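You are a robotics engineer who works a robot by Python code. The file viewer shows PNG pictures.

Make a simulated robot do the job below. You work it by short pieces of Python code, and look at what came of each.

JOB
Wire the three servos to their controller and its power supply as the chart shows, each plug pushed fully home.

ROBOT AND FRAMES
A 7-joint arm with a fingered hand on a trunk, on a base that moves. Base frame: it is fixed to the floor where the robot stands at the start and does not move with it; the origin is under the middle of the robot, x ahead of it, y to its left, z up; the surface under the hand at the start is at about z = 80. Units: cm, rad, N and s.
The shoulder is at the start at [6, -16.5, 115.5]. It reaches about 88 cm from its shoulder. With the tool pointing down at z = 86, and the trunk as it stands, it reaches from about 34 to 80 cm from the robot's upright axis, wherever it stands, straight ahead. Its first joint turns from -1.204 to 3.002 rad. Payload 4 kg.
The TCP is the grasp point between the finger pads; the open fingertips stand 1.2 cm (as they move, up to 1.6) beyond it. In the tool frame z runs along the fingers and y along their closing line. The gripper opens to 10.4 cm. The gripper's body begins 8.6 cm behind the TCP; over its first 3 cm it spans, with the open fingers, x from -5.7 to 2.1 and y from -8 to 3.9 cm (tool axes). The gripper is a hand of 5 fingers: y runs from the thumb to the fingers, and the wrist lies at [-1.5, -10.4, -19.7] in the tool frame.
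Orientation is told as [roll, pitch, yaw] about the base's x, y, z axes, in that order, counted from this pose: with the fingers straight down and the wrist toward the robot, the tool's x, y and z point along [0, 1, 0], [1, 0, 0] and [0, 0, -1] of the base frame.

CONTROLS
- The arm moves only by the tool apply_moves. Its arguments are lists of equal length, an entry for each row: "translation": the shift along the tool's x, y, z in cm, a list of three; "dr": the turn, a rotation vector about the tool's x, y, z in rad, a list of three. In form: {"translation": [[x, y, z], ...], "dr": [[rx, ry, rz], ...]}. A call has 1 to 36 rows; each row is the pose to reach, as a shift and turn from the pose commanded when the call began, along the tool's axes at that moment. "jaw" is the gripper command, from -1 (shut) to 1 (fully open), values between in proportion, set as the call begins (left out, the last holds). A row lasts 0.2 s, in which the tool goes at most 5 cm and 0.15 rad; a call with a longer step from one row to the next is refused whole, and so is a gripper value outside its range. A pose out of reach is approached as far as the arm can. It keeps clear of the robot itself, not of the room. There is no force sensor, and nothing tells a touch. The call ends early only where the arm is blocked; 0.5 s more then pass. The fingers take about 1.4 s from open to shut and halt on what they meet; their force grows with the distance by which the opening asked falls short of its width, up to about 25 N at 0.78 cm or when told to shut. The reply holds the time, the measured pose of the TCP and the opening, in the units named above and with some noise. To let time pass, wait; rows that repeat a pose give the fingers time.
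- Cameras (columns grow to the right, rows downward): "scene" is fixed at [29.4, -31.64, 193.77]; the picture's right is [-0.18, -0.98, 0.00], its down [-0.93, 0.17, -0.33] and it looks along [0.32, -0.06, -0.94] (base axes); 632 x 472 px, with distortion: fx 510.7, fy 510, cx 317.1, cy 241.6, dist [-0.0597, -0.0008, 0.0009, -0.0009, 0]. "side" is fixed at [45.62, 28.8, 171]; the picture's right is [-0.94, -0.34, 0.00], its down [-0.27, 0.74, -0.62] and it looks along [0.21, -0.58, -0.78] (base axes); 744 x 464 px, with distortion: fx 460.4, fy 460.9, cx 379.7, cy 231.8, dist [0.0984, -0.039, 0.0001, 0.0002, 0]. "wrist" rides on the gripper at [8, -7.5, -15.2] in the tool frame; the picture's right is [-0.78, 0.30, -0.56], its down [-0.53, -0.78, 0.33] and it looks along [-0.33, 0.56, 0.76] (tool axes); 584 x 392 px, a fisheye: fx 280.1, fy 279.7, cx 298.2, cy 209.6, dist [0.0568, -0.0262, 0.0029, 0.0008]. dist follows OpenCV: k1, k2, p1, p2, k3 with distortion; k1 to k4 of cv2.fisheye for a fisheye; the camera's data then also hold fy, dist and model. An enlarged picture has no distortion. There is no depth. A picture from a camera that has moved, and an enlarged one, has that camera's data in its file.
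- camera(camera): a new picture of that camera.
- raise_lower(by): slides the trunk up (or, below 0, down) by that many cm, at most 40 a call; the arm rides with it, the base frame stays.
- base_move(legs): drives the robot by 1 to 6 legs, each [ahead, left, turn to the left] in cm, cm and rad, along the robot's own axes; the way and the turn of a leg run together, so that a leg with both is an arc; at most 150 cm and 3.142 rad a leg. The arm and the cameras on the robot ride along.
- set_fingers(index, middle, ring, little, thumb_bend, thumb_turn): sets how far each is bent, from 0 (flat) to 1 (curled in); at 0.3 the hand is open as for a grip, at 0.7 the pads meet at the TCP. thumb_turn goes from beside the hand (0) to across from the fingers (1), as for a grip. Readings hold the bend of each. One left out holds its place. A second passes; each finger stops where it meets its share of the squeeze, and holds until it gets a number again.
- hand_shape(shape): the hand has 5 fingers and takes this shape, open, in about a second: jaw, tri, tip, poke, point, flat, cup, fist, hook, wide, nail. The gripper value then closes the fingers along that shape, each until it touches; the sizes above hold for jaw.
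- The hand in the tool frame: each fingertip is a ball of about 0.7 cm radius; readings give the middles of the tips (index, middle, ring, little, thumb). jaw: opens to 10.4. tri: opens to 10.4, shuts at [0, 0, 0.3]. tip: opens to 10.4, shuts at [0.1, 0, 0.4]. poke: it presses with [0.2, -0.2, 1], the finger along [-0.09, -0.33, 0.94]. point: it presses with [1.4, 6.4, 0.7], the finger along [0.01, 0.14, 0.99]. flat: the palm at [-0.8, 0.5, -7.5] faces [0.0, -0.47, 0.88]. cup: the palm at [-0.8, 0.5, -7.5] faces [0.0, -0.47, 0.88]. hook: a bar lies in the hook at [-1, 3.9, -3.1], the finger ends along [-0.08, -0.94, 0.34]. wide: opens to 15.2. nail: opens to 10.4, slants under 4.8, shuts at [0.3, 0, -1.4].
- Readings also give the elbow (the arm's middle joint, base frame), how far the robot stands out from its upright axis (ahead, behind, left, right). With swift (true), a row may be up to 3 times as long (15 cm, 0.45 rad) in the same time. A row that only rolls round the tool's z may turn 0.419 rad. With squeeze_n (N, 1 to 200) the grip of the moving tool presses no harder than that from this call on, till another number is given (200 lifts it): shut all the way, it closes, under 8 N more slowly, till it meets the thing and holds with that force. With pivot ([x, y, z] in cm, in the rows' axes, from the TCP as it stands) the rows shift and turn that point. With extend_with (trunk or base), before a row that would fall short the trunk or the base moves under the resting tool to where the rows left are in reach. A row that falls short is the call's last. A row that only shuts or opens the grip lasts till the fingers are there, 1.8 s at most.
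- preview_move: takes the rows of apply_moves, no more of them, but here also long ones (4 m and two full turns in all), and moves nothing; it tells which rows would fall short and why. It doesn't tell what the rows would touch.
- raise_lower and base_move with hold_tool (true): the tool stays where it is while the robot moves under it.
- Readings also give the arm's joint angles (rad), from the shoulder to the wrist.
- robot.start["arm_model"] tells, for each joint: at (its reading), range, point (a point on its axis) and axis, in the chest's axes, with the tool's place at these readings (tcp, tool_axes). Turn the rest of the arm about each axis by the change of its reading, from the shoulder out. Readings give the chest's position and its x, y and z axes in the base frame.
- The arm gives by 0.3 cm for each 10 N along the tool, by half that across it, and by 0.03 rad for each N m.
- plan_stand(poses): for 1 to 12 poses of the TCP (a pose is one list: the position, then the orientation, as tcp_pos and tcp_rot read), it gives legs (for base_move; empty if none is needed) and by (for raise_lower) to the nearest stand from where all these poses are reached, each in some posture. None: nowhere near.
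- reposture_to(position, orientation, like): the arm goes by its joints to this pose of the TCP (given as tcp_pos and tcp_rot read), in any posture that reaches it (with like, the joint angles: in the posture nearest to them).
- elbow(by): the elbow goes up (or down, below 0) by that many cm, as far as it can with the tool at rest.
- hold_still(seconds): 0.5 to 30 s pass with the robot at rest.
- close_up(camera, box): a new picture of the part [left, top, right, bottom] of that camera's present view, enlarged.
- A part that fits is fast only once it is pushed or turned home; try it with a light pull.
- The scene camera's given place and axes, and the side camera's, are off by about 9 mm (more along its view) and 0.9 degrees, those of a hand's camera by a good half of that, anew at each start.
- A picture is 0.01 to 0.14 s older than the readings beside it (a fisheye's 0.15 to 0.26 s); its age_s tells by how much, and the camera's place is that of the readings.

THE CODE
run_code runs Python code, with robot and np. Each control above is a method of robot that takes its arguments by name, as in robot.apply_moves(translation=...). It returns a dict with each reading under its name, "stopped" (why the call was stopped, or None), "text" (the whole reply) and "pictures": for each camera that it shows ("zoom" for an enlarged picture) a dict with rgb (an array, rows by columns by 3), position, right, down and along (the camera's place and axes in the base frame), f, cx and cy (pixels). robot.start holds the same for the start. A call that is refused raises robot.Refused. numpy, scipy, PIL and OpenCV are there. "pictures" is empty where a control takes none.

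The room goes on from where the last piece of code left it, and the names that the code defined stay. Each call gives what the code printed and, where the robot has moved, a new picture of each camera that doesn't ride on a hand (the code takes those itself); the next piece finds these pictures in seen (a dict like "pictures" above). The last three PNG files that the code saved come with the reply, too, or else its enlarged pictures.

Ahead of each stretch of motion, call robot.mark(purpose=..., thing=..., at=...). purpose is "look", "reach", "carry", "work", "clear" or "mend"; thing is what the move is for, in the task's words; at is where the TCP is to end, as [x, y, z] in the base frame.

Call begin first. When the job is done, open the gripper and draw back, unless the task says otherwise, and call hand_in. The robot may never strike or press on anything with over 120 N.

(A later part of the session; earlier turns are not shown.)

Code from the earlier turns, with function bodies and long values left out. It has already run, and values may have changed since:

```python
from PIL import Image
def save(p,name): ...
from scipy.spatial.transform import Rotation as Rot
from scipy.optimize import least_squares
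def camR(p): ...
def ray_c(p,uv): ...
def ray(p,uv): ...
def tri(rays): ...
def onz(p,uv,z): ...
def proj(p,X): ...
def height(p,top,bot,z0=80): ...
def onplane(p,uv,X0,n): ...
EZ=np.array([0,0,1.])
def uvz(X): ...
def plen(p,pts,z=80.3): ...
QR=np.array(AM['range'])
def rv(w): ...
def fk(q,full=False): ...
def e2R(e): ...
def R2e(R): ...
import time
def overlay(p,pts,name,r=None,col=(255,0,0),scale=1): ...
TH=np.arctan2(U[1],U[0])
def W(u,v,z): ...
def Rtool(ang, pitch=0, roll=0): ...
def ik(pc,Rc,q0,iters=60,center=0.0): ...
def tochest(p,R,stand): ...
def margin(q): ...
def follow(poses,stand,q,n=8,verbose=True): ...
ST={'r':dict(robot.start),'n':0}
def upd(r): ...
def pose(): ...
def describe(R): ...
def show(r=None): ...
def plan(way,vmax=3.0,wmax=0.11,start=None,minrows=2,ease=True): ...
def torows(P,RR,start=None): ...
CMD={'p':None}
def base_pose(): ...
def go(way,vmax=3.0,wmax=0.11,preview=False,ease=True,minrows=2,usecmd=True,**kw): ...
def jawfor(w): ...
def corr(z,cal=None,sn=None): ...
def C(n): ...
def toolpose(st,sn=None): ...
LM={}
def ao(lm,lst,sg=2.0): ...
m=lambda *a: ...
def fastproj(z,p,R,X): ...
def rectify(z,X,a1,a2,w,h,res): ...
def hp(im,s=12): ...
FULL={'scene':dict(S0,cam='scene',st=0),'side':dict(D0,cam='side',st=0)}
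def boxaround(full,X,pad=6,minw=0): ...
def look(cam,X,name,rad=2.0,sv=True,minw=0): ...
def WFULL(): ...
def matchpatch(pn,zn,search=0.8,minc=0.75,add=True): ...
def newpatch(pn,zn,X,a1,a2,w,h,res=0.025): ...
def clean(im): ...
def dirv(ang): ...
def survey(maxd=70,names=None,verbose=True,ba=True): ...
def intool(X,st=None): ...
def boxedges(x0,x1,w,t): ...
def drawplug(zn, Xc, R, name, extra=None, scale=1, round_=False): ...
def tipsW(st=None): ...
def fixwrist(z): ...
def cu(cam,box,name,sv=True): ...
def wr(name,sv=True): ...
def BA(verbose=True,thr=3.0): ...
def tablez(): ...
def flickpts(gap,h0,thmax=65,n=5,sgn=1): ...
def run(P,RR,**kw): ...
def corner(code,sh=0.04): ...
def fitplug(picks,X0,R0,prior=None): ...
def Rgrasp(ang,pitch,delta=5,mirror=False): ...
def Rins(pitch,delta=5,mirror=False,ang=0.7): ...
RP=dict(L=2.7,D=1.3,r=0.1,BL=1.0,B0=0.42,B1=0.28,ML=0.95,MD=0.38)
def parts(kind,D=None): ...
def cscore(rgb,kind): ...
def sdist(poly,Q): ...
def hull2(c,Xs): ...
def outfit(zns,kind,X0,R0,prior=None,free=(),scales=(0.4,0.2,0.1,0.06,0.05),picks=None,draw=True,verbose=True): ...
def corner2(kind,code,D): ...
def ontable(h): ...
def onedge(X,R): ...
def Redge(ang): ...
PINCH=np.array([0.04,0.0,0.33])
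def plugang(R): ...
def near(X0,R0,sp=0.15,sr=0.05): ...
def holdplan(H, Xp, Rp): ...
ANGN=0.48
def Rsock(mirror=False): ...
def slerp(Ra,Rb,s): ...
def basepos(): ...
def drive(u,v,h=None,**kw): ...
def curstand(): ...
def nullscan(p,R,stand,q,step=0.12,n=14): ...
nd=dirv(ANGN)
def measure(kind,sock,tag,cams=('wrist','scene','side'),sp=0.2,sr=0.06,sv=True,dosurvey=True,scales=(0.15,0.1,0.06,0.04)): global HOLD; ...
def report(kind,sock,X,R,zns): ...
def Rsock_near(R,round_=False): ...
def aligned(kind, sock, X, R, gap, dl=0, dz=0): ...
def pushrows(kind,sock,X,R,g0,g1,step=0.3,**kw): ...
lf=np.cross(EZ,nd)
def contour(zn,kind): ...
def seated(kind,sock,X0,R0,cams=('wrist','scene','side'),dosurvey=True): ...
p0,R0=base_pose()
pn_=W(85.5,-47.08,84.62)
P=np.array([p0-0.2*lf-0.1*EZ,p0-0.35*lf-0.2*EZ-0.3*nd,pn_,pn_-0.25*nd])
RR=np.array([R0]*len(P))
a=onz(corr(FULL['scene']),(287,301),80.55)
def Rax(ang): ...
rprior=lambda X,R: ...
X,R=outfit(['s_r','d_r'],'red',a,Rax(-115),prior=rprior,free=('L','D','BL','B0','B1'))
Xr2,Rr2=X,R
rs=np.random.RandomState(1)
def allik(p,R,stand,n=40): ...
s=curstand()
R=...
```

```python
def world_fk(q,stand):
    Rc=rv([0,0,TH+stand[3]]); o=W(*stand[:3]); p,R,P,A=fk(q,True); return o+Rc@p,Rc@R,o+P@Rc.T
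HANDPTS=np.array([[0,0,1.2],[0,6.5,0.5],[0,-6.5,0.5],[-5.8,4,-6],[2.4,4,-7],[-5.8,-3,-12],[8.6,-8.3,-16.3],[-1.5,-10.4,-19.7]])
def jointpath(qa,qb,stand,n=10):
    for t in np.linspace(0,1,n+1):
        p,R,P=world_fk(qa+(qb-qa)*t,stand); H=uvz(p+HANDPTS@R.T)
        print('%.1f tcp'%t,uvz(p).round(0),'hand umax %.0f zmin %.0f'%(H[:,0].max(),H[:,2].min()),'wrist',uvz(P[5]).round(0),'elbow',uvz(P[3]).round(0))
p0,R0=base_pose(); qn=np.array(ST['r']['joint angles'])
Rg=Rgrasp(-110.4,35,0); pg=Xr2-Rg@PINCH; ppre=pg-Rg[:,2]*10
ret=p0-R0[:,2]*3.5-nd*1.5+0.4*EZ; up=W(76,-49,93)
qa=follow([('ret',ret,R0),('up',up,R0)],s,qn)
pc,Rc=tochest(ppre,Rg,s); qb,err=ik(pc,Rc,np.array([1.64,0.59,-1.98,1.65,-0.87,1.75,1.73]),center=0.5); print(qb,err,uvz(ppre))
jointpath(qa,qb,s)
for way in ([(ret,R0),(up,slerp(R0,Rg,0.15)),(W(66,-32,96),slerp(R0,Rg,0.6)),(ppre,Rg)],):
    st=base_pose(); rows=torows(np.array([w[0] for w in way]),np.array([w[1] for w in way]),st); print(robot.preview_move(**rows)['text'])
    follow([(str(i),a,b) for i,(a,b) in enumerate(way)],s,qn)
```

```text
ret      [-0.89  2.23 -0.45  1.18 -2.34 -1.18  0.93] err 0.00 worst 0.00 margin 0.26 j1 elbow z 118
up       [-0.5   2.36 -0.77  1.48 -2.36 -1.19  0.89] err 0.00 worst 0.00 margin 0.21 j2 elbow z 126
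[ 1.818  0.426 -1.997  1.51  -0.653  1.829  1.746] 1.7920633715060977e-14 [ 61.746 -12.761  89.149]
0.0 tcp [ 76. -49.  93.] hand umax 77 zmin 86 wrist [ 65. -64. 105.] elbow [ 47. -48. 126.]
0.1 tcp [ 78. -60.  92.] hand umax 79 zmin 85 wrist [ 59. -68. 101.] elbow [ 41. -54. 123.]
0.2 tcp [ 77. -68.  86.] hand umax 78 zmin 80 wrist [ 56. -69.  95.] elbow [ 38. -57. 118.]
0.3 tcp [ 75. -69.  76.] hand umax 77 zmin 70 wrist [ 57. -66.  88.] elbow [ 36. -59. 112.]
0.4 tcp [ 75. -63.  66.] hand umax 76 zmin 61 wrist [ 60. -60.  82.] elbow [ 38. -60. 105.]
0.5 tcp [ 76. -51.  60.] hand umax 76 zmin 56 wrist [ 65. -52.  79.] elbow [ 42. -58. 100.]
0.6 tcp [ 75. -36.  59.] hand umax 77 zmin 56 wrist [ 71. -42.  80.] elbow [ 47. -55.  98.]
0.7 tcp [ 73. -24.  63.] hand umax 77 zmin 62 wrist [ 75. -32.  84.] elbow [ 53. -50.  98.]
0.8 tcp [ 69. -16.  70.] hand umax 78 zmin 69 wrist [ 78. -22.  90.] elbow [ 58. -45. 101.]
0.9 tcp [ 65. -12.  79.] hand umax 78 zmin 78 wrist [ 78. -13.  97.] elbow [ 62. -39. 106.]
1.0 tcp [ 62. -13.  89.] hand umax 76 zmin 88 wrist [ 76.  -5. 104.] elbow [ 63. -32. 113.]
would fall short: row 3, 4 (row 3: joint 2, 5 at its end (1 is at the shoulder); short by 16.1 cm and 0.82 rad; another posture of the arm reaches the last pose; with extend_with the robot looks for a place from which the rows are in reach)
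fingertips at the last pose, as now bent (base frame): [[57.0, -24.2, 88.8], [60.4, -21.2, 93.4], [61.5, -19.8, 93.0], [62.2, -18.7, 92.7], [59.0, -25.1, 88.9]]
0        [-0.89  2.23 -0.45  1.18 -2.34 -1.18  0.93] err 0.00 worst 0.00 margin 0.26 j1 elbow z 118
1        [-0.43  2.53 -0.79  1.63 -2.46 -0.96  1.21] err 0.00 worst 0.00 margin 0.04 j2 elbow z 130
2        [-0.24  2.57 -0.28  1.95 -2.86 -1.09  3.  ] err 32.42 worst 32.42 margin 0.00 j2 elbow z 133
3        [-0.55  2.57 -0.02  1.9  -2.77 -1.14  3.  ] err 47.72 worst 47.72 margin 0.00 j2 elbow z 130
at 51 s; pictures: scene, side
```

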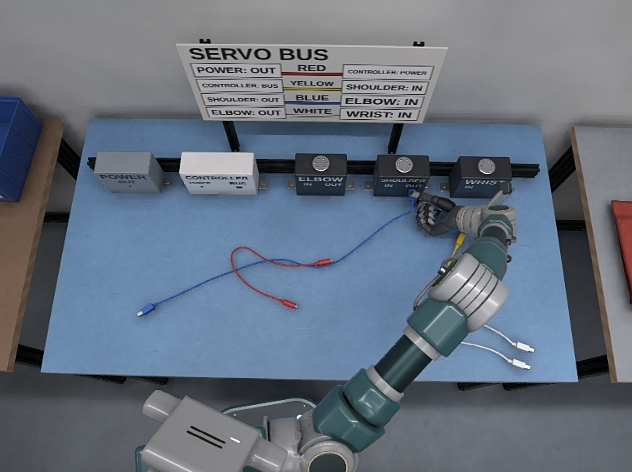

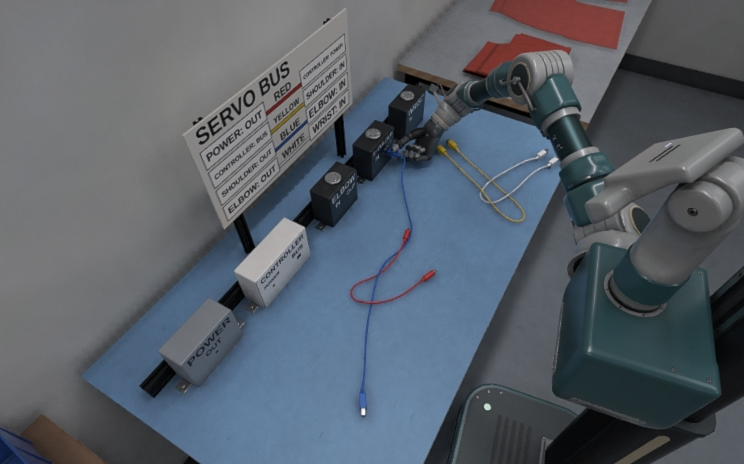

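```python
from scipy.optimize import minimize
def optpath(qa,qb,stand,n=9,zfloor=88.0):
    ts=np.linspace(0,1,n+2); Q0_=np.array([qa+(qb-qa)*t for t in ts])
    def res(x):
        Q=np.vstack([qa,x.reshape(-1,7),qb]); F=[world_fk(q,stand) for q in Q]
        Pp=np.array([f[0] for f in F]); o=[np.diff(Q,axis=0).ravel()*1.0,np.diff(Q,2,axis=0).ravel()*1.5,np.diff(Pp,axis=0).ravel()/8]
        o.append(np.concatenate([Rot.from_matrix(F[i+1][1]@F[i][1].T).as_rotvec() for i in range(len(F)-1)])*2.0)
        for (p,R,P),q in zip(F[1:-1],Q[1:-1]):
            H=uvz(p+HANDPTS@R.T); o.append(np.maximum(0,zfloor-H[:,2])/2); o.append(np.maximum(0,H[:,0]-82)/2); o.append(np.maximum(0,0.2-margin(q))*10); o.append([max(0,98-P[3][2])/2])
        return np.concatenate(o)
    r=least_squares(res,Q0_[1:-1].ravel(),max_nfev=40); return np.vstack([qa,r.x.reshape(-1,7),qb])
qa=follow([('ret',ret,R0),('up',W(78,-50,89),R0)],s,qn,verbose=False)
QP=optpath(qa,qb,s)
way=[(ret,R0)]
for q in QP:
    p,R,P=world_fk(q,s); H=uvz(p+HANDPTS@R.T); way.append((p,R))
    print(q.round(2),uvz(p).round(0),'umax %.0f zmin %.0f'%(H[:,0].max(),H[:,2].min()),'wrist',uvz(P[5]).round(0),'elbow',uvz(P[3]).round(0))
way[-1]=(ppre,Rg)
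follow([(str(i),a,b) for i,(a,b) in enumerate(way)],s,qn,n=4)
P,RR=go(way,preview=True,wmax=0.14,vmax=4)
```

```text
[-0.66  2.28 -0.66  1.36 -2.34 -1.19  0.88] [ 78. -50.  89.] umax 79 zmin 82 wrist [ 67. -65. 101.] elbow [ 49. -50. 122.]
[-0.24  2.29 -0.73  1.74 -2.26 -0.8   0.9 ] [ 78. -46.  94.] umax 79 zmin 88 wrist [ 62. -59. 103.] elbow [ 42. -51. 127.]
[ 0.11  2.19 -0.78  2.04 -2.16 -0.34  0.89] [ 77. -42.  94.] umax 78 zmin 88 wrist [ 58. -51. 103.] elbow [ 35. -54. 125.]
[ 0.45  2.03 -0.82  2.24 -2.02  0.16  0.88] [ 76. -39.  94.] umax 77 zmin 88 wrist [ 57. -45. 105.] elbow [ 31. -58. 119.]
[ 0.8   1.83 -0.88  2.32 -1.86  0.66  0.92] [ 74. -35.  94.] umax 76 zmin 88 wrist [ 57. -40. 107.] elbow [ 32. -60. 112.]
[ 1.12  1.62 -0.98  2.31 -1.71  1.1   1.03] [ 73. -32.  94.] umax 76 zmin 88 wrist [ 58. -36. 111.] elbow [ 37. -60. 107.]
[ 1.39  1.39 -1.14  2.24 -1.55  1.44  1.19] [ 71. -28.  93.] umax 75 zmin 88 wrist [ 61. -31. 113.] elbow [ 44. -57. 106.]
[ 1.59  1.15 -1.33  2.1  -1.38  1.65  1.38] [ 69. -24.  92.] umax 74 zmin 88 wrist [ 66. -25. 114.] elbow [ 51. -53. 107.]
[ 1.72  0.91 -1.55  1.92 -1.17  1.76  1.55] [ 67. -21.  91.] umax 73 zmin 88 wrist [ 70. -18. 113.] elbow [ 57. -47. 110.]
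[ 1.79  0.67 -1.77  1.71 -0.93  1.8   1.67] [ 64. -17.  90.] umax 73 zmin 89 wrist [ 74. -11. 110.] elbow [ 61. -40. 112.]
[ 1.82  0.43 -2.    1.51 -0.65  1.83  1.75] [ 62. -13.  89.] umax 76 zmin 88 wrist [ 76.  -5. 104.] elbow [ 63. -32. 113.]
0        [-0.89  2.23 -0.45  1.18 -2.34 -1.18  0.93] err 0.00 worst 0.00 margin 0.26 j1 elbow z 118
1        [-0.66  2.28 -0.66  1.36 -2.34 -1.19  0.88] err 0.00 worst 0.00 margin 0.28 j2 elbow z 122
2        [-0.29  2.32 -0.74  1.74 -2.2  -0.84  0.86] err 0.00 worst 0.00 margin 0.25 j2 elbow z 127
3        [-0.    2.26 -0.75  2.04 -1.98 -0.43  0.76] err 0.00 worst 0.00 margin 0.31 j2 elbow z 127
4        [ 0.7   1.95 -0.97  2.24 -1.86  0.29  0.66] err 0.00 worst 0.00 margin 0.28 j4 elbow z 116
5        [ 0.87  1.82 -0.93  2.32 -1.86  0.68  0.91] err 0.00 worst 0.00 margin 0.20 j4 elbow z 112
6        [ 0.8   1.63 -0.67  2.31 -1.7   1.07  1.03] err 0.00 worst 0.00 margin 0.20 j4 elbow z 108
7        [ 1.25  1.38 -0.98  2.24 -1.57  1.47  1.19] err 0.00 worst 0.00 margin 0.28 j4 elbow z 105
8        [ 1.79  1.16 -1.57  2.1  -1.34  1.57  1.36] err 0.00 worst 0.00 margin 0.42 j4 elbow z 110
9        [ 1.9   0.9  -1.79  1.92 -1.1   1.65  1.5 ] err 0.00 worst 0.00 margin 0.36 j6 elbow z 113
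10       [ 1.9   0.64 -1.92  1.71 -0.86  1.73  1.61] err 0.00 worst 0.00 margin 0.28 j6 elbow z 115
11       [ 1.82  0.43 -2.    1.51 -0.65  1.83  1.75] err 0.00 worst 0.00 margin 0.18 j6 elbow z 113
26 rows; would fall short: row 23, 24, 25, 26 (row 23: joint 1, 2 at its end (1 is at the shoulder); short by 0.9 cm and 0.052 rad; another posture of the arm reaches the last pose; with extend_with the robot looks for a place from which the rows are in reach)
fingertips at the last pose, as now bent (base frame): [[57.0, -24.2, 88.8], [60.4, -21.2, 93.4], [61.5, -19.8, 93.0], [62.2, -18.7, 92.7], [59.0, -25.1, 88.9]]
at 51 s; pictures: scene, side
```

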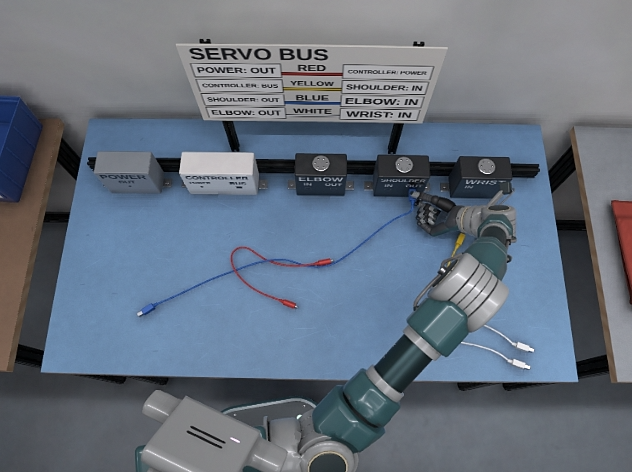

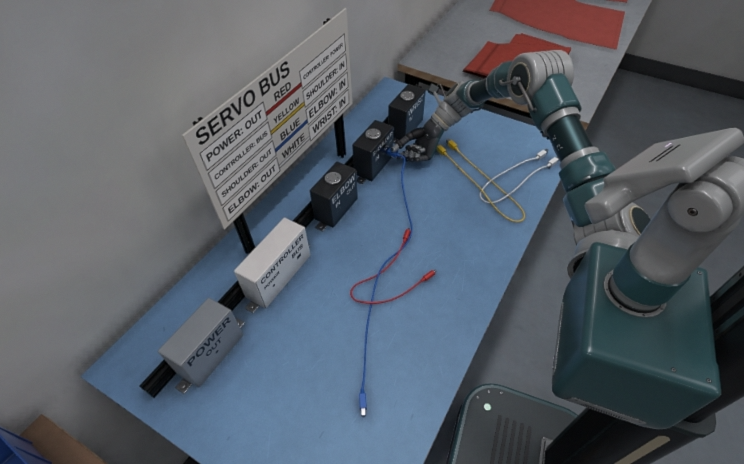

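```python
p0,R0=base_pose()
robot.mark(purpose='clear',thing='blue cable plug',at=way[4][0].tolist())
run(np.array([p0+0.2*nd]),np.array([R0]),jaw=jawfor(2.7))
go(way[:5],wmax=0.13,vmax=3)
qn=np.array(ST['r']['joint angles']); s=curstand()
jointpath(qn,qb,s)
X,R=seated('blue','S_OUT',X,R,cams=('scene','side'))
```

```text
1 rows; off [-0.035  0.109  0.08 ] rot [-0.001 -0.003  0.004]
t 51.6 stopped None uvz [ 85.415 -46.972  84.7  ] ang -32.9 pitch -2.1 roll 86.0 w 1.3 q [-0.97, 2.29, -0.349, 1.15, -2.311, -1.136, 0.969] chest [ 20.956 -11.432 106.44 ]
  tips [[0.15, 1.31, 0.46], [-0.82, -0.23, -5.84], [-2.47, -0.48, -6.5], [-3.76, -0.54, -6.99], [-0.05, -1.31, 0.2]] bend [0.64, 1.0, 1.0, 1.0, 0.65, 1.0]
12 rows; off [ 0.01  -0.083  0.209] rot [-0.002 -0.001 -0.   ]
t 54.5 stopped None uvz [ 75.659 -38.769  94.57 ] ang -72.6 pitch -9.9 roll 80.1 w 2.79 q [0.019, 2.32, -0.644, 2.234, -1.267, -0.236, 0.309] chest [ 20.828 -11.457 106.22 ]
  tips [[0.04, 2.14, 0.41], [-0.92, -0.38, -4.83], [-2.54, -0.71, -5.5], [-3.66, -0.83, -6.29], [0.01, -2.14, 0.3]] bend [0.59, 0.93, 0.95, 0.96, 0.6, 1.0]
0.0 tcp [ 75. -38.  95.] hand umax 77 zmin 89 wrist [ 56. -45. 105.] elbow [ 36. -51. 129.]
0.1 tcp [ 75. -43.  90.] hand umax 76 zmin 84 wrist [ 57. -48. 103.] elbow [ 33. -56. 123.]
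0.2 tcp [ 74. -43.  84.] hand umax 76 zmin 79 wrist [ 58. -49.  99.] elbow [ 33. -58. 117.]
0.3 tcp [ 73. -39.  78.] hand umax 75 zmin 75 wrist [ 60. -47.  95.] elbow [ 35. -60. 111.]
0.4 tcp [ 71. -33.  75.] hand umax 74 zmin 73 wrist [ 63. -44.  92.] elbow [ 38. -59. 105.]
0.5 tcp [ 69. -25.  73.] hand umax 73 zmin 72 wrist [ 67. -39.  91.] elbow [ 43. -57. 102.]
0.6 tcp [ 66. -18.  74.] hand umax 71 zmin 72 wrist [ 71. -32.  91.] elbow [ 49. -54. 100.]
0.7 tcp [ 64. -14.  76.] hand umax 73 zmin 74 wrist [ 73. -25.  93.] elbow [ 54. -49. 101.]
0.8 tcp [ 62. -12.  79.] hand umax 75 zmin 77 wrist [ 75. -18.  96.] elbow [ 58. -44. 103.]
0.9 tcp [ 61. -12.  83.] hand umax 76 zmin 82 wrist [ 76. -11. 100.] elbow [ 61. -38. 108.]
1.0 tcp [ 61. -13.  89.] hand umax 75 zmin 88 wrist [ 76.  -4. 104.] elbow [ 62. -32. 113.]
plug [ 59.67  -18.345  80.71 ] ang -110.4 pitch 35.0 wide tilt -180.0 {'sc28_S_OUT': (0, None), 'si28_S_OUT': (0, None)} sd [0.392 0.392 0.392 0.098 0.098 0.098] {}
nose-socket (in,left,up) [-28.156  26.566  -2.249] front [-27.777  27.561  -2.995]
at 55 s; pictures: scene, side, m.png
```

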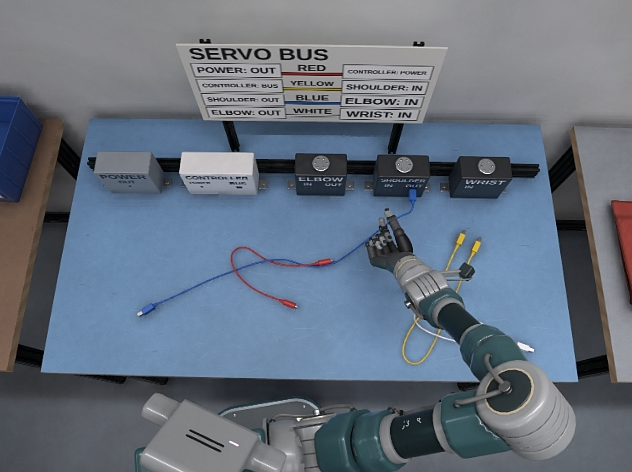

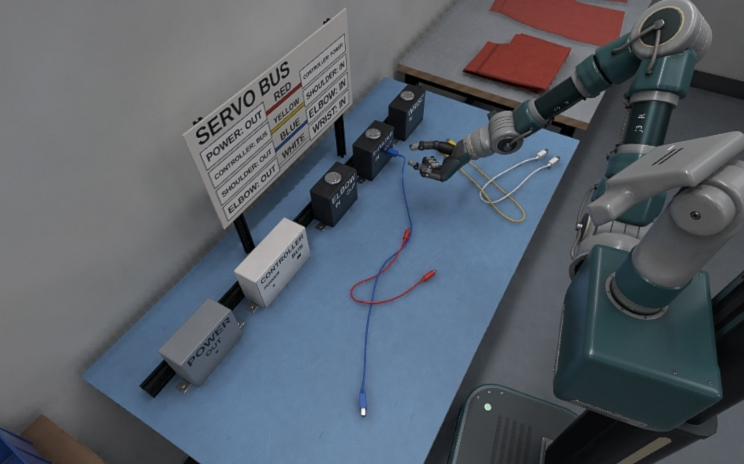

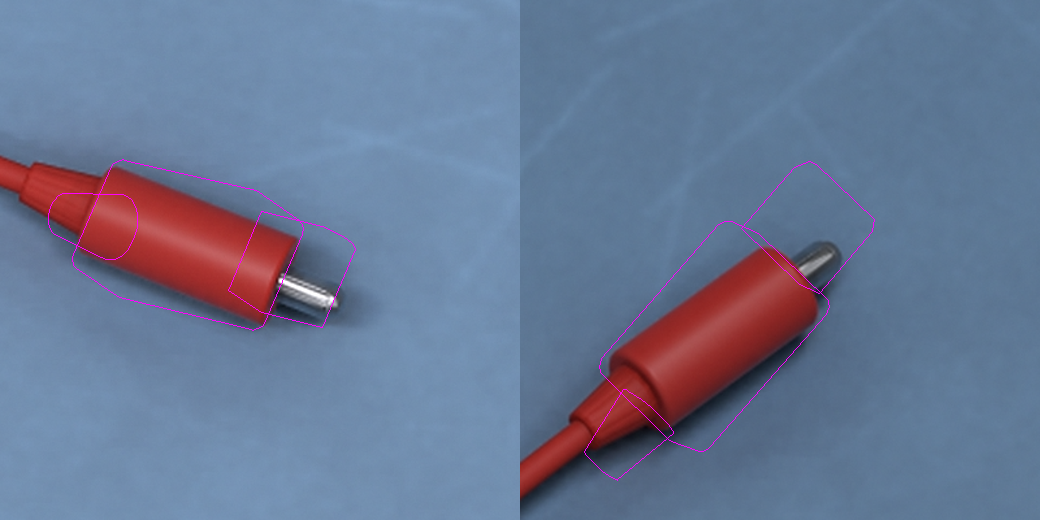

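```python
for k in(4,5,6):
    qk=QP[k].copy(); p,R,_=world_fk(qk,s); p=p+3*EZ; pc,Rc=tochest(p,R,s); qk,err=ik(pc,Rc,qk); print(k,qk.round(2)); jointpath(qn,qk,s,5)
```

```text
4 [ 0.83  1.84 -0.8   2.31 -1.74  0.73  0.86]
0.0 tcp [ 75. -38.  95.] hand umax 77 zmin 89 wrist [ 56. -45. 105.] elbow [ 36. -51. 129.]
0.2 tcp [ 74. -38.  95.] hand umax 76 zmin 88 wrist [ 56. -44. 106.] elbow [ 33. -54. 126.]
0.4 tcp [ 74. -37.  95.] hand umax 75 zmin 88 wrist [ 56. -44. 107.] elbow [ 31. -56. 123.]
0.6 tcp [ 73. -36.  95.] hand umax 75 zmin 89 wrist [ 56. -43. 108.] elbow [ 30. -58. 119.]
0.8 tcp [ 74. -36.  96.] hand umax 75 zmin 89 wrist [ 56. -41. 109.] elbow [ 30. -59. 116.]
1.0 tcp [ 74. -35.  97.] hand umax 76 zmin 91 wrist [ 57. -40. 110.] elbow [ 31. -60. 113.]
5 [ 1.18  1.6  -0.92  2.3  -1.64  1.19  1.01]
0.0 tcp [ 75. -38.  95.] hand umax 77 zmin 89 wrist [ 56. -45. 105.] elbow [ 36. -51. 129.]
0.2 tcp [ 74. -38.  94.] hand umax 75 zmin 88 wrist [ 56. -45. 106.] elbow [ 32. -55. 124.]
0.4 tcp [ 73. -37.  93.] hand umax 75 zmin 87 wrist [ 56. -43. 107.] elbow [ 31. -58. 119.]
0.6 tcp [ 72. -35.  93.] hand umax 75 zmin 87 wrist [ 57. -42. 108.] elbow [ 31. -59. 114.]
0.8 tcp [ 72. -33.  94.] hand umax 75 zmin 88 wrist [ 58. -39. 110.] elbow [ 34. -60. 110.]
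1.0 tcp [ 72. -32.  97.] hand umax 75 zmin 91 wrist [ 58. -36. 113.] elbow [ 37. -59. 107.]
6 [ 1.45  1.37 -1.09  2.21 -1.5   1.52  1.2 ]
0.0 tcp [ 75. -38.  95.] hand umax 77 zmin 89 wrist [ 56. -45. 105.] elbow [ 36. -51. 129.]
0.2 tcp [ 74. -39.  93.] hand umax 76 zmin 87 wrist [ 56. -45. 105.] elbow [ 32. -56. 123.]
0.4 tcp [ 73. -37.  91.] hand umax 75 zmin 85 wrist [ 57. -44. 106.] elbow [ 31. -59. 116.]
0.6 tcp [ 72. -33.  91.] hand umax 75 zmin 85 wrist [ 59. -41. 107.] elbow [ 34. -60. 110.]
0.8 tcp [ 71. -30.  92.] hand umax 75 zmin 87 wrist [ 61. -36. 111.] elbow [ 39. -59. 106.]
1.0 tcp [ 70. -28.  96.] hand umax 75 zmin 91 wrist [ 61. -31. 116.] elbow [ 45. -57. 106.]
at 55 s; pictures: none, as the robot has not moved
```

```python
p,R,_=world_fk(qk,s)
robot.mark(purpose='reach',thing='red cable plug',at=pg.tolist())
r=upd(robot.reposture_to(position=p.tolist(),orientation=R2e(R).tolist(),like=qk.tolist())); CMD['p']=None; show(); print(r['text'][:200])
ppre=pg-Rg[:,2]*5+0.3*EZ
way2=[(way[9][0]+1*EZ,way[9][1]),(way[10][0],way[10][1]),(ppre,Rg)]
go(way2+[(pg,Rg)],preview=True)
```

```text
t 58.0 stopped None uvz [ 70.267 -28.     96.   ] ang -96.2 pitch -16.1 roll 48.5 w 2.79 q [1.388, 1.351, -1.018, 2.224, -1.501, 1.546, 1.211] chest [ 21.046 -11.577 106.46 ]
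  tips [[0.04, 2.14, 0.41], [-0.92, -0.38, -4.83], [-2.54, -0.71, -5.5], [-3.66, -0.83, -6.29], [0.01, -2.14, 0.3]] bend [0.59, 0.93, 0.95, 0.96, 0.6, 1.0]
t: 58.0
tcp_pos: [63.5, -41.1, 96.0]
tcp_rot: [-0.431, 0.846, 2.506]
gripper_width: 2.79
shape: tip
bend: [0.59, 0.93, 0.95, 0.96, 0.6, 1.0]
fingertips: [[0.04, 2.14, 0.41], [-0.92, -0.38, -4.83], [-2
17 rows; every row is in reach
fingertips at the last pose, as now bent (base frame): [[53.4, -28.4, 80.6], [57.5, -26.5, 84.3], [58.6, -25.3, 84.0], [59.4, -24.2, 83.9], [57.0, -30.6, 80.7]]
at 58 s; pictures: scene, side
```

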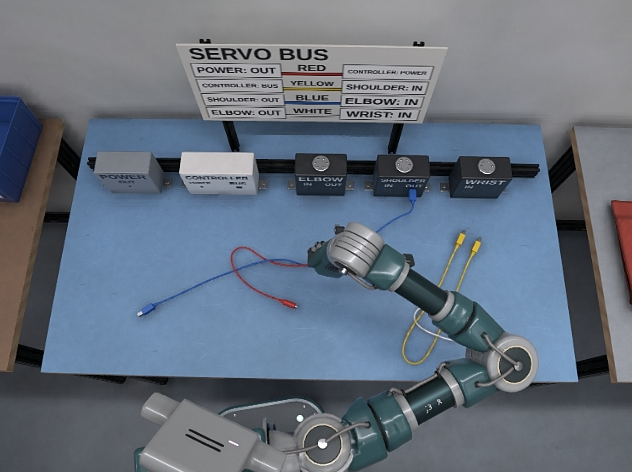

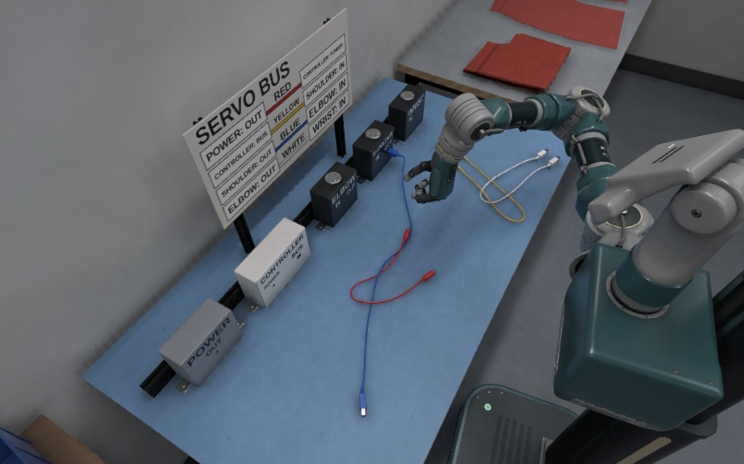

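```python
ppre=pg-Rg[:,2]*4+0.3*EZ; way2[-1]=(ppre,Rg)
go(way2,wmax=0.13)
survey(verbose=False)
def locate(kind,X0,R0,prior,cams=('wrist','scene','side'),scales=(0.4,0.2,0.1,0.06,0.04)):
    zns=[]
    for cam in cams:
        zn='%s%d_loc'%(cam[:2],ST['n'])
        if look(cam,X0,zn,3.8,False) is not None: zns.append(zn)
    X,R=outfit(zns,kind,X0,R0,prior=prior,scales=scales); save({'rgb':np.array(Image.open('fit.png'))},'fit.png'); return X,R
Xr2,Rr2=locate('red',Xr2,Rr2,rprior)
print('true-cmd',uvz(toolpose(ST['n'])[0]-base_pose()[0]),tablez())
```

```text
13 rows; off [0.286 0.177 0.066] rot [-0.001 -0.004 -0.005]
t 61.4 stopped None uvz [ 60.833 -15.809  84.6  ] ang -110.9 pitch 35.0 roll 0.2 w 2.79 q [1.578, 0.562, -1.772, 1.604, -0.88, 1.88, 1.85] chest [ 21.07  -11.389 106.39 ]
  tips [[0.04, 2.14, 0.41], [-0.92, -0.38, -4.83], [-2.54, -0.71, -5.5], [-3.66, -0.83, -6.29], [0.01, -2.14, 0.3]] bend [0.59, 0.93, 0.95, 0.96, 0.6, 1.0]
plug [ 59.691 -18.39   80.611] ang -110.2 pitch 0.7 wide tilt -0.0 {'wr30_loc': (159, 0.005), 'sc30_loc': (223, 0.005), 'si30_loc': (76, 0.005)} sd [0.006 0.01  0.009 0.009 0.01  0.003] {}
true-cmd [0.274 0.153 0.06 ] 80.00814323047165
at 61 s; pictures: scene, side, fit.png
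```

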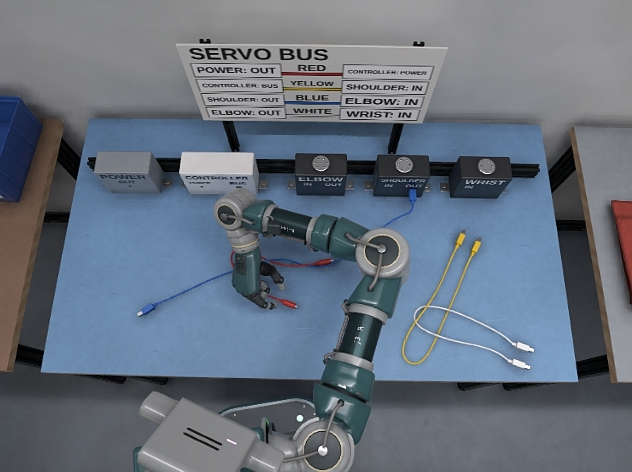

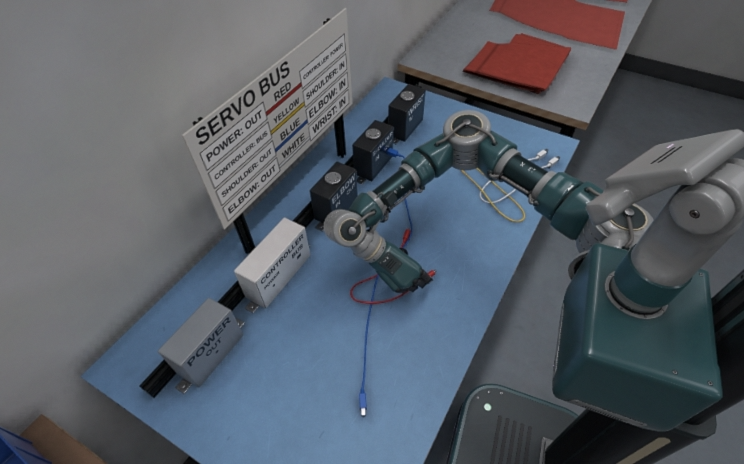

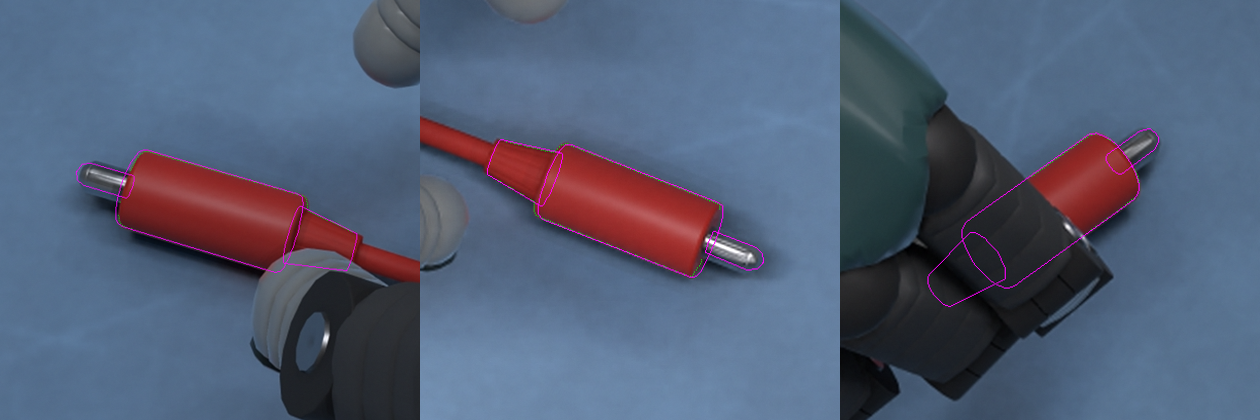

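```python
RP.update(ML=0.86)
def rebase(): CMD['p']=toolpose(ST['n'])
rebase()
ang=plugang(Rr2); Rg=Rgrasp(ang,35,0)
c=Xr2-0.1*dirv(ang); c[2]=tablez()+0.86
PINCH=np.array([0.08,-0.05,0.35])
pg=c-Rg@PINCH
robot.mark(purpose='reach',thing='red cable plug',at=pg.tolist())
go([(pg,Rg)],vmax=1.4)
survey(verbose=False); print((tipsW()[[0,4]]-Xr2)@Rr2, uvz(tipsW()[[0,4]]))
X,R=locate('red',Xr2,Rr2,rprior); print((tipsW()[[0,4]]-X)@R)
```

```text
6 rows; off [-0.035  0.138  0.081] rot [-0.002 -0.005  0.   ]
t 62.7 stopped None uvz [ 59.736 -17.891  81.19 ] ang -110.4 pitch 34.9 roll 0.3 w 2.85 q [1.527, 0.611, -1.801, 1.653, -0.948, 1.838, 1.815] chest [ 21.06  -11.391 106.4  ]
  tips [[0.04, 2.14, 0.41], [-0.92, -0.38, -4.83], [-2.54, -0.71, -5.5], [-3.66, -0.83, -6.29], [0.09, -2.27, 0.28]] bend [0.59, 0.93, 0.95, 0.96, 0.59, 1.0]
[[-0.23  -2.242  0.366]
 [-0.263  2.167  0.525]] [[ 57.668 -17.396  80.975]
 [ 61.818 -18.886  81.133]]
plug [ 59.703 -18.416  80.545] ang -110.2 pitch 1.1 wide tilt 0.0 {'wr31_loc': (153, 0.005), 'sc31_loc': (202, 0.007), 'si31_loc': (51, 0.006)} sd [0.005 0.007 0.009 0.009 0.01  0.003] {}
[[-0.248 -2.262  0.435]
 [-0.277  2.148  0.593]]
at 63 s; pictures: scene, side, fit.png
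```

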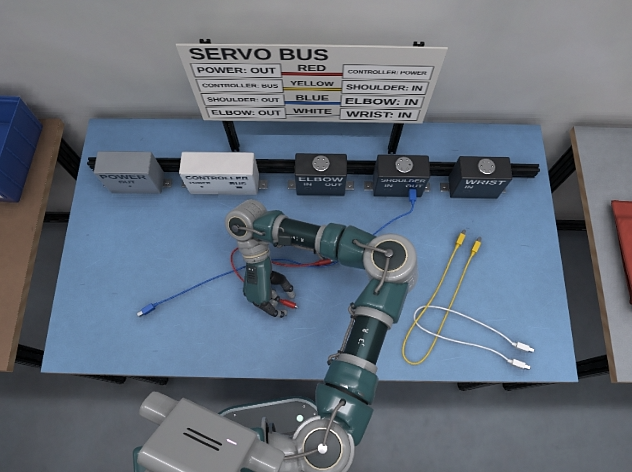

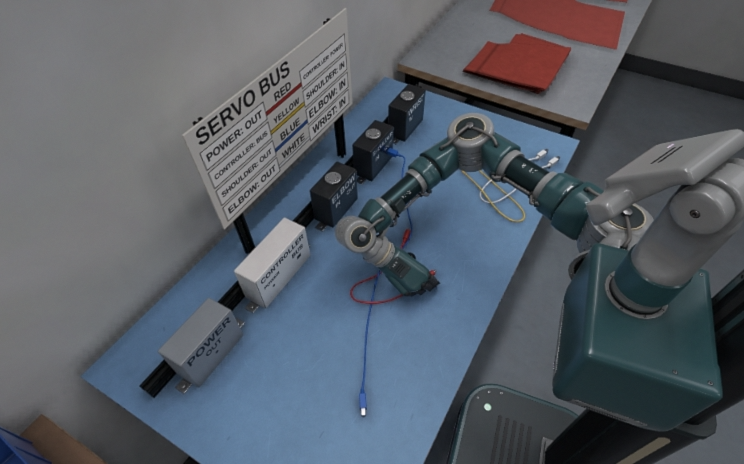

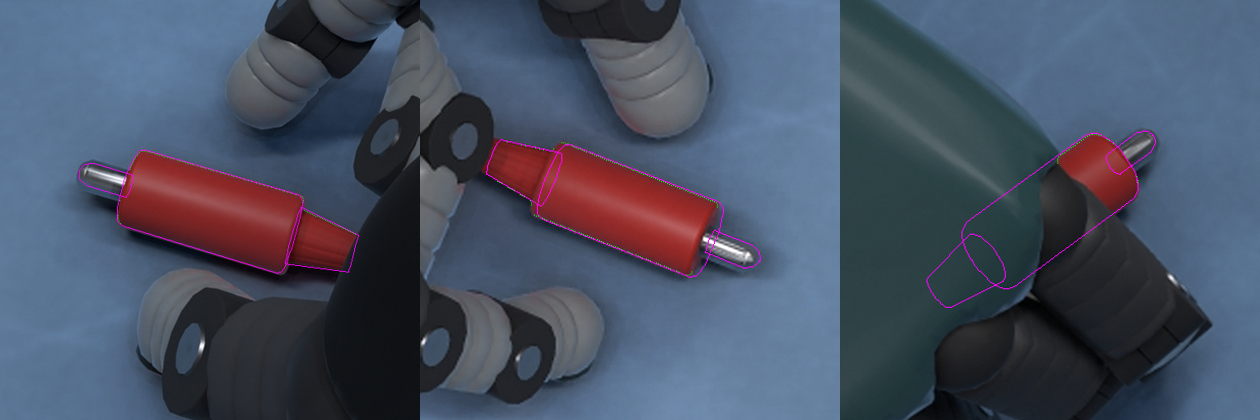

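```python
p0,R0=base_pose(); p1=p0-0.25*EZ+0.1*dirv(ang)
run(np.array([p1,p1]),np.array([R0,R0]),jaw=-1)
survey(verbose=False)
X,R=locate('red',X,R,rprior); print((tipsW()[[0,4]]-X)@R,uvz(tipsW()[[0,4]]))
HOLD=(intool(X),toolpose(ST['n'])[1].T@R); print(HOLD)
```

```text
2 rows; off [-0.103  0.181  0.341] rot [0.004 0.007 0.   ]
t 63.6 stopped None uvz [ 59.634 -17.942  81.2  ] ang -109.9 pitch 35.0 roll -0.5 w 1.17 q [1.524, 0.611, -1.801, 1.644, -0.941, 1.845, 1.806] chest [ 21.007 -11.33  106.48 ]
  tips [[0.07, 1.69, 0.5], [-0.92, -0.38, -4.83], [-2.54, -0.71, -5.5], [-3.66, -0.83, -6.29], [0.2, -1.52, 0.36]] bend [0.61, 0.93, 0.95, 0.96, 0.66, 1.0]
plug [ 59.484 -18.409  80.393] ang -111.3 pitch -0.2 wide tilt 0.0 {'wr32_loc': (135, 0.006), 'sc32_loc': (121, 0.027), 'si32_loc': (47, 0.007)} sd [0.006 0.009 0.009 0.009 0.01  0.003] {}
[[-0.165 -1.667  0.467]
 [-0.201  1.544  0.634]] [[ 57.99  -17.652  80.859]
 [ 60.996 -18.783  81.028]]
(array([-0.032,  0.024,  0.986]), array([[ 0.817,  0.02 ,  0.577],
       [ 0.019, -1.   ,  0.007],
       [ 0.577,  0.005, -0.817]]))
at 64 s; pictures: scene, side, fit.png
```

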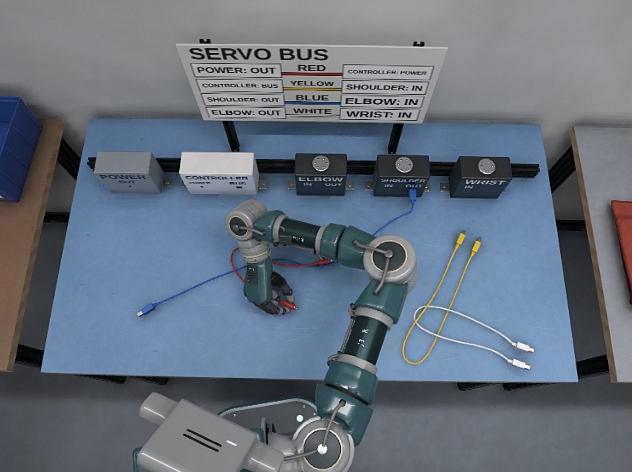

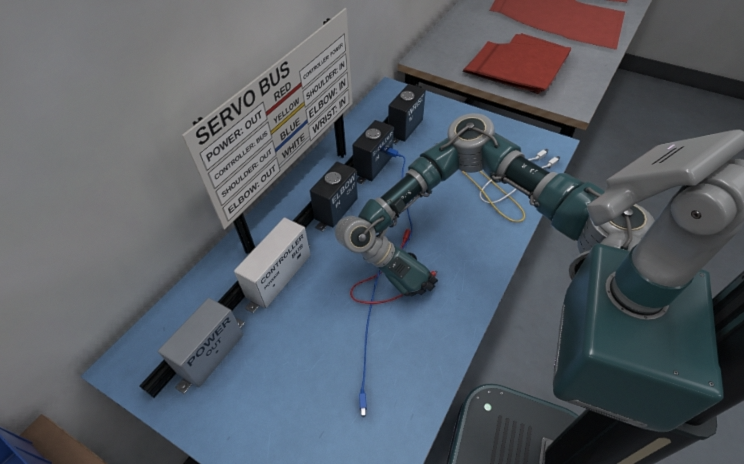

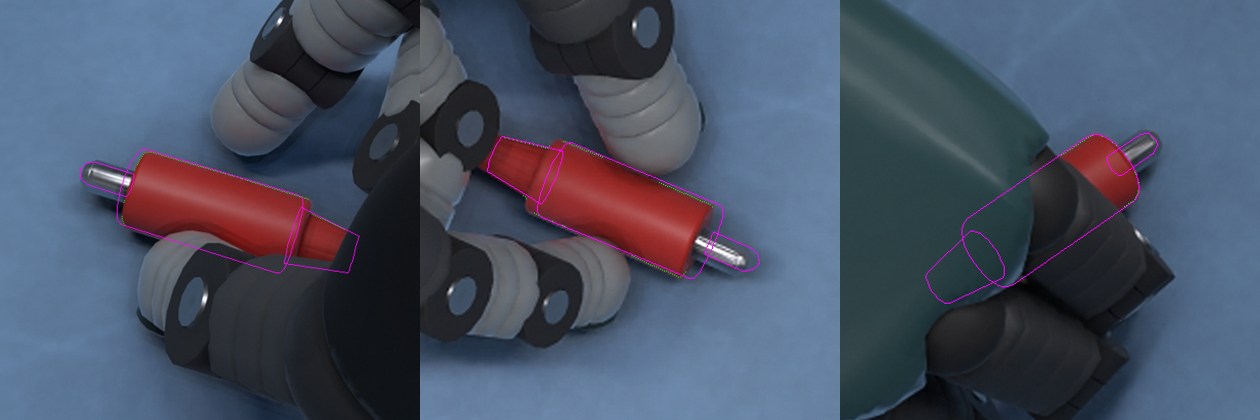

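```python
p0,R0=base_pose(); p1=p0+0.17*EZ
run(np.array([p1,p1]),np.array([R0,R0]),jaw=-1)
time.sleep(1.0)
survey(verbose=False)
X,R=locate('red',X+0.2*EZ,R,rprior); print((tipsW()[[0,4]]-X)@R,uvz(tipsW()[[0,4]]))
HOLD=(intool(X),toolpose(ST['n'])[1].T@R); print(HOLD)
```

```text
2 rows; off [-0.117 -0.107  0.081] rot [0.001 0.004 0.003]
t 64.6 stopped None uvz [ 59.619 -18.23   81.11 ] ang -109.9 pitch 35.1 roll -0.2 w 0.72 q [1.524, 0.613, -1.801, 1.649, -0.944, 1.843, 1.808] chest [ 21.044 -11.363 106.56 ]
  tips [[0.09, 1.02, 0.33], [-1.0, -0.38, -5.32], [-2.37, -0.68, -5.91], [-3.56, -0.68, -6.7], [0.1, -1.01, 0.17]] bend [0.68, 0.97, 0.98, 1.0, 0.67, 1.0]
plug [ 59.517 -18.376  80.56 ] ang -105.1 pitch 0.5 wide tilt 0.0 {'wr33_loc': (78, 0.006), 'sc33_loc': (104, 0.007), 'si33_loc': (42, 0.006)} sd [0.004 0.006 0.009 0.008 0.009 0.003] {}
[[-0.122 -0.978  0.335]
 [-0.029  1.052  0.463]] [[ 58.605 -18.     80.894]
 [ 60.542 -18.618  81.024]]
(array([-0.068,  0.034,  0.623]), array([[ 0.82 , -0.069,  0.569],
       [-0.087, -0.996,  0.005],
       [ 0.566, -0.053, -0.823]]))
at 65 s; pictures: scene, side, fit.png
```

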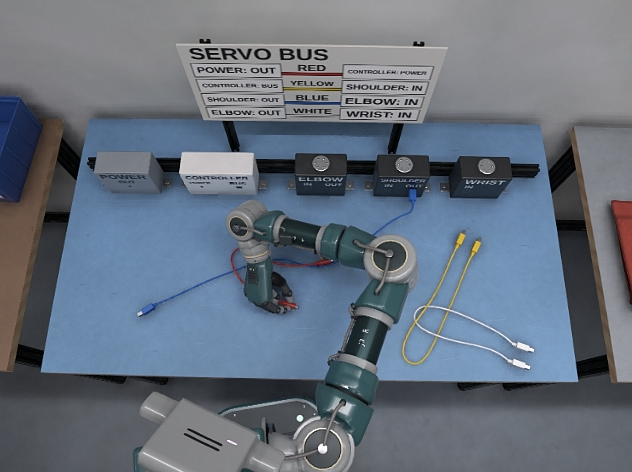

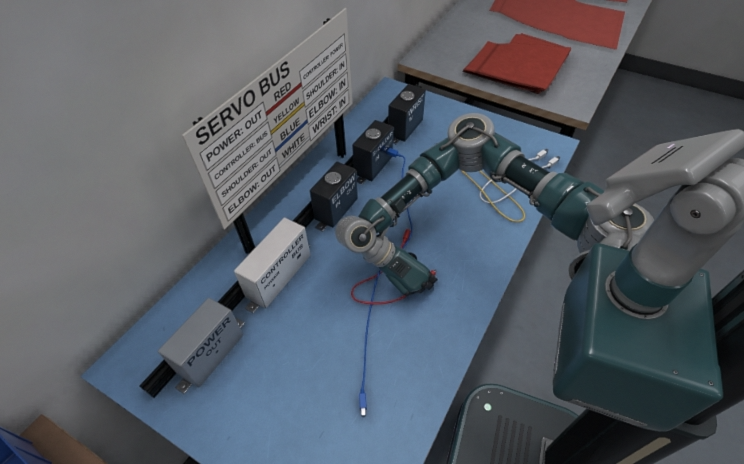

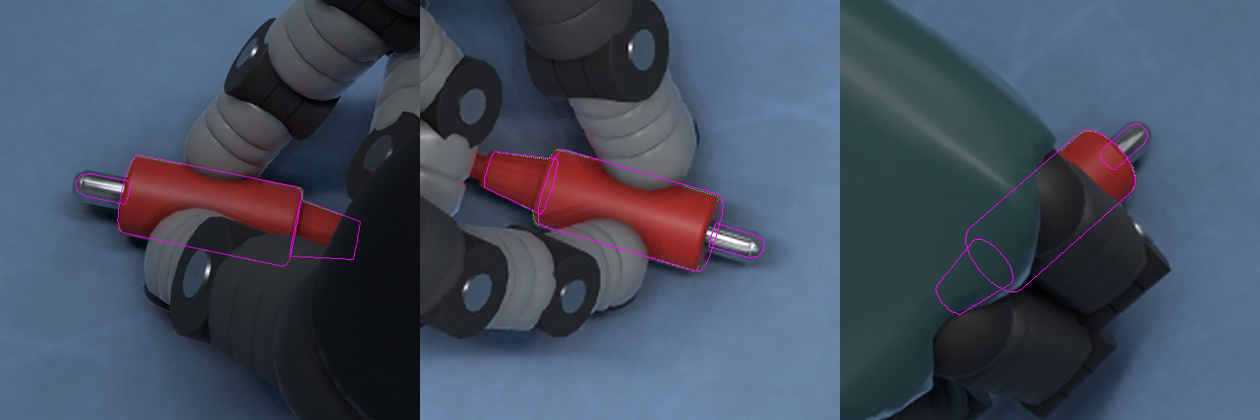

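```python
p0,R0=base_pose()
def Rround(H,roll):   # tool orientation: held barrel along nd, hand rolled about it by `roll` from the top grasp
    Rt=rv(nd*np.radians(roll))@Rgrasp(ANGN,35,0); a=Rt@H[1][:,0]; ax=np.cross(a,nd)
    return rv(ax/np.linalg.norm(ax)*np.arcsin(np.linalg.norm(ax)))@Rt
Ri=Rround(HOLD,80); pi=LM['C_POW']-1.4*nd-Ri@HOLD[0]
pre=pi-(0.86+2.5)*nd+0.4*EZ
Rm=lambda a,r: rv(dirv(a)*np.radians(r))@Rgrasp(a,35,0)
way=[(p0+W(0.3,0.6,3),R0),(W(63,-10,90),Rm(-80,12)),(W(69,-2,91),Rm(-42,38)),(W(77,3,86.5),Rm(-8,72)),(pre,Ri)]
follow([(str(i),a,b) for i,(a,b) in enumerate(way+[(pi,Ri)])],curstand(),np.array(ST['r']['joint angles']))
go(way+[(pi+1.5*nd,Ri)],preview=True,wmax=0.12)
robot.mark(purpose='carry',thing='red cable plug to CONTROLLER POWER',at=pi.tolist())
go(way[:2],wmax=0.12,vmax=2.5)
survey(verbose=False)
p,Rt=toolpose(ST['n']); X0=p+Rt@HOLD[0]; R0=Rt@HOLD[1]
X,R=locate('red',X0,R0,near(X0,R0,0.3,0.1),scales=(0.25,0.15,0.1,0.06,0.04)); print(intool(X),HOLD[0],np.degrees(Rot.from_matrix(R0.T@R).as_rotvec()))
```

```text
0        [ 1.72  0.57 -2.    1.64 -0.8   1.78  1.73] err 0.00 worst 0.00 margin 0.23 j6 elbow z 110
1        [ 1.98  0.22 -2.08  1.63 -0.86  1.8   1.48] err 0.00 worst 0.00 margin 0.21 j6 elbow z 119
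2        [ 2.04  0.18 -1.98  1.85 -1.43  1.58  1.28] err 0.00 worst 0.00 margin 0.42 j6 elbow z 121
3        [ 1.49  0.62 -1.65  2.   -2.3   1.13  0.85] err 0.00 worst 0.00 margin 0.51 j4 elbow z 104
4        [ 1.3   0.68 -1.45  1.8  -2.09  0.89  0.43] err 0.00 worst 0.00 margin 0.72 j4 elbow z 100
5        [ 1.31  0.64 -1.45  1.66 -2.01  0.85  0.32] err 0.00 worst 0.00 margin 0.85 j5 elbow z 100
26 rows; every row is in reach
fingertips at the last pose, as now bent (base frame): [[85.6, -13.6, 83.5], [81.2, -16.5, 85.9], [79.6, -16.0, 86.3], [78.3, -15.5, 86.4], [85.8, -13.4, 85.5]]
9 rows; off [-0.064 -0.102 -0.1  ] rot [-0.002 -0.001 -0.   ]
t 67.3 stopped None uvz [ 62.936 -10.102  89.9  ] ang -88.3 pitch 34.2 roll 12.0 w 0.82 q [1.929, 0.237, -2.007, 1.646, -0.909, 1.841, 1.543] chest [ 21.143 -11.293 106.66 ]
  tips [[0.11, 1.0, 0.43], [-0.74, -0.15, -5.9], [-2.47, -0.42, -6.57], [-3.66, -0.47, -7.12], [0.24, -1.17, 0.24]] bend [0.67, 1.0, 1.0, 1.0, 0.67, 1.0]
plug [ 63.042 -10.306  89.294] ang -81.4 pitch 0.0 wide tilt 10.9 {'wr34_loc': (120, 0.004), 'sc34_loc': (152, 0.011), 'si34_loc': (0, None)} sd [0.004 0.009 0.018 0.012 0.088 0.003] {}
[-0.108  0.061  0.702] [-0.068  0.034  0.623] [-1.562  0.181 -6.361]
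at 67 s; pictures: scene, side, fit.png
```

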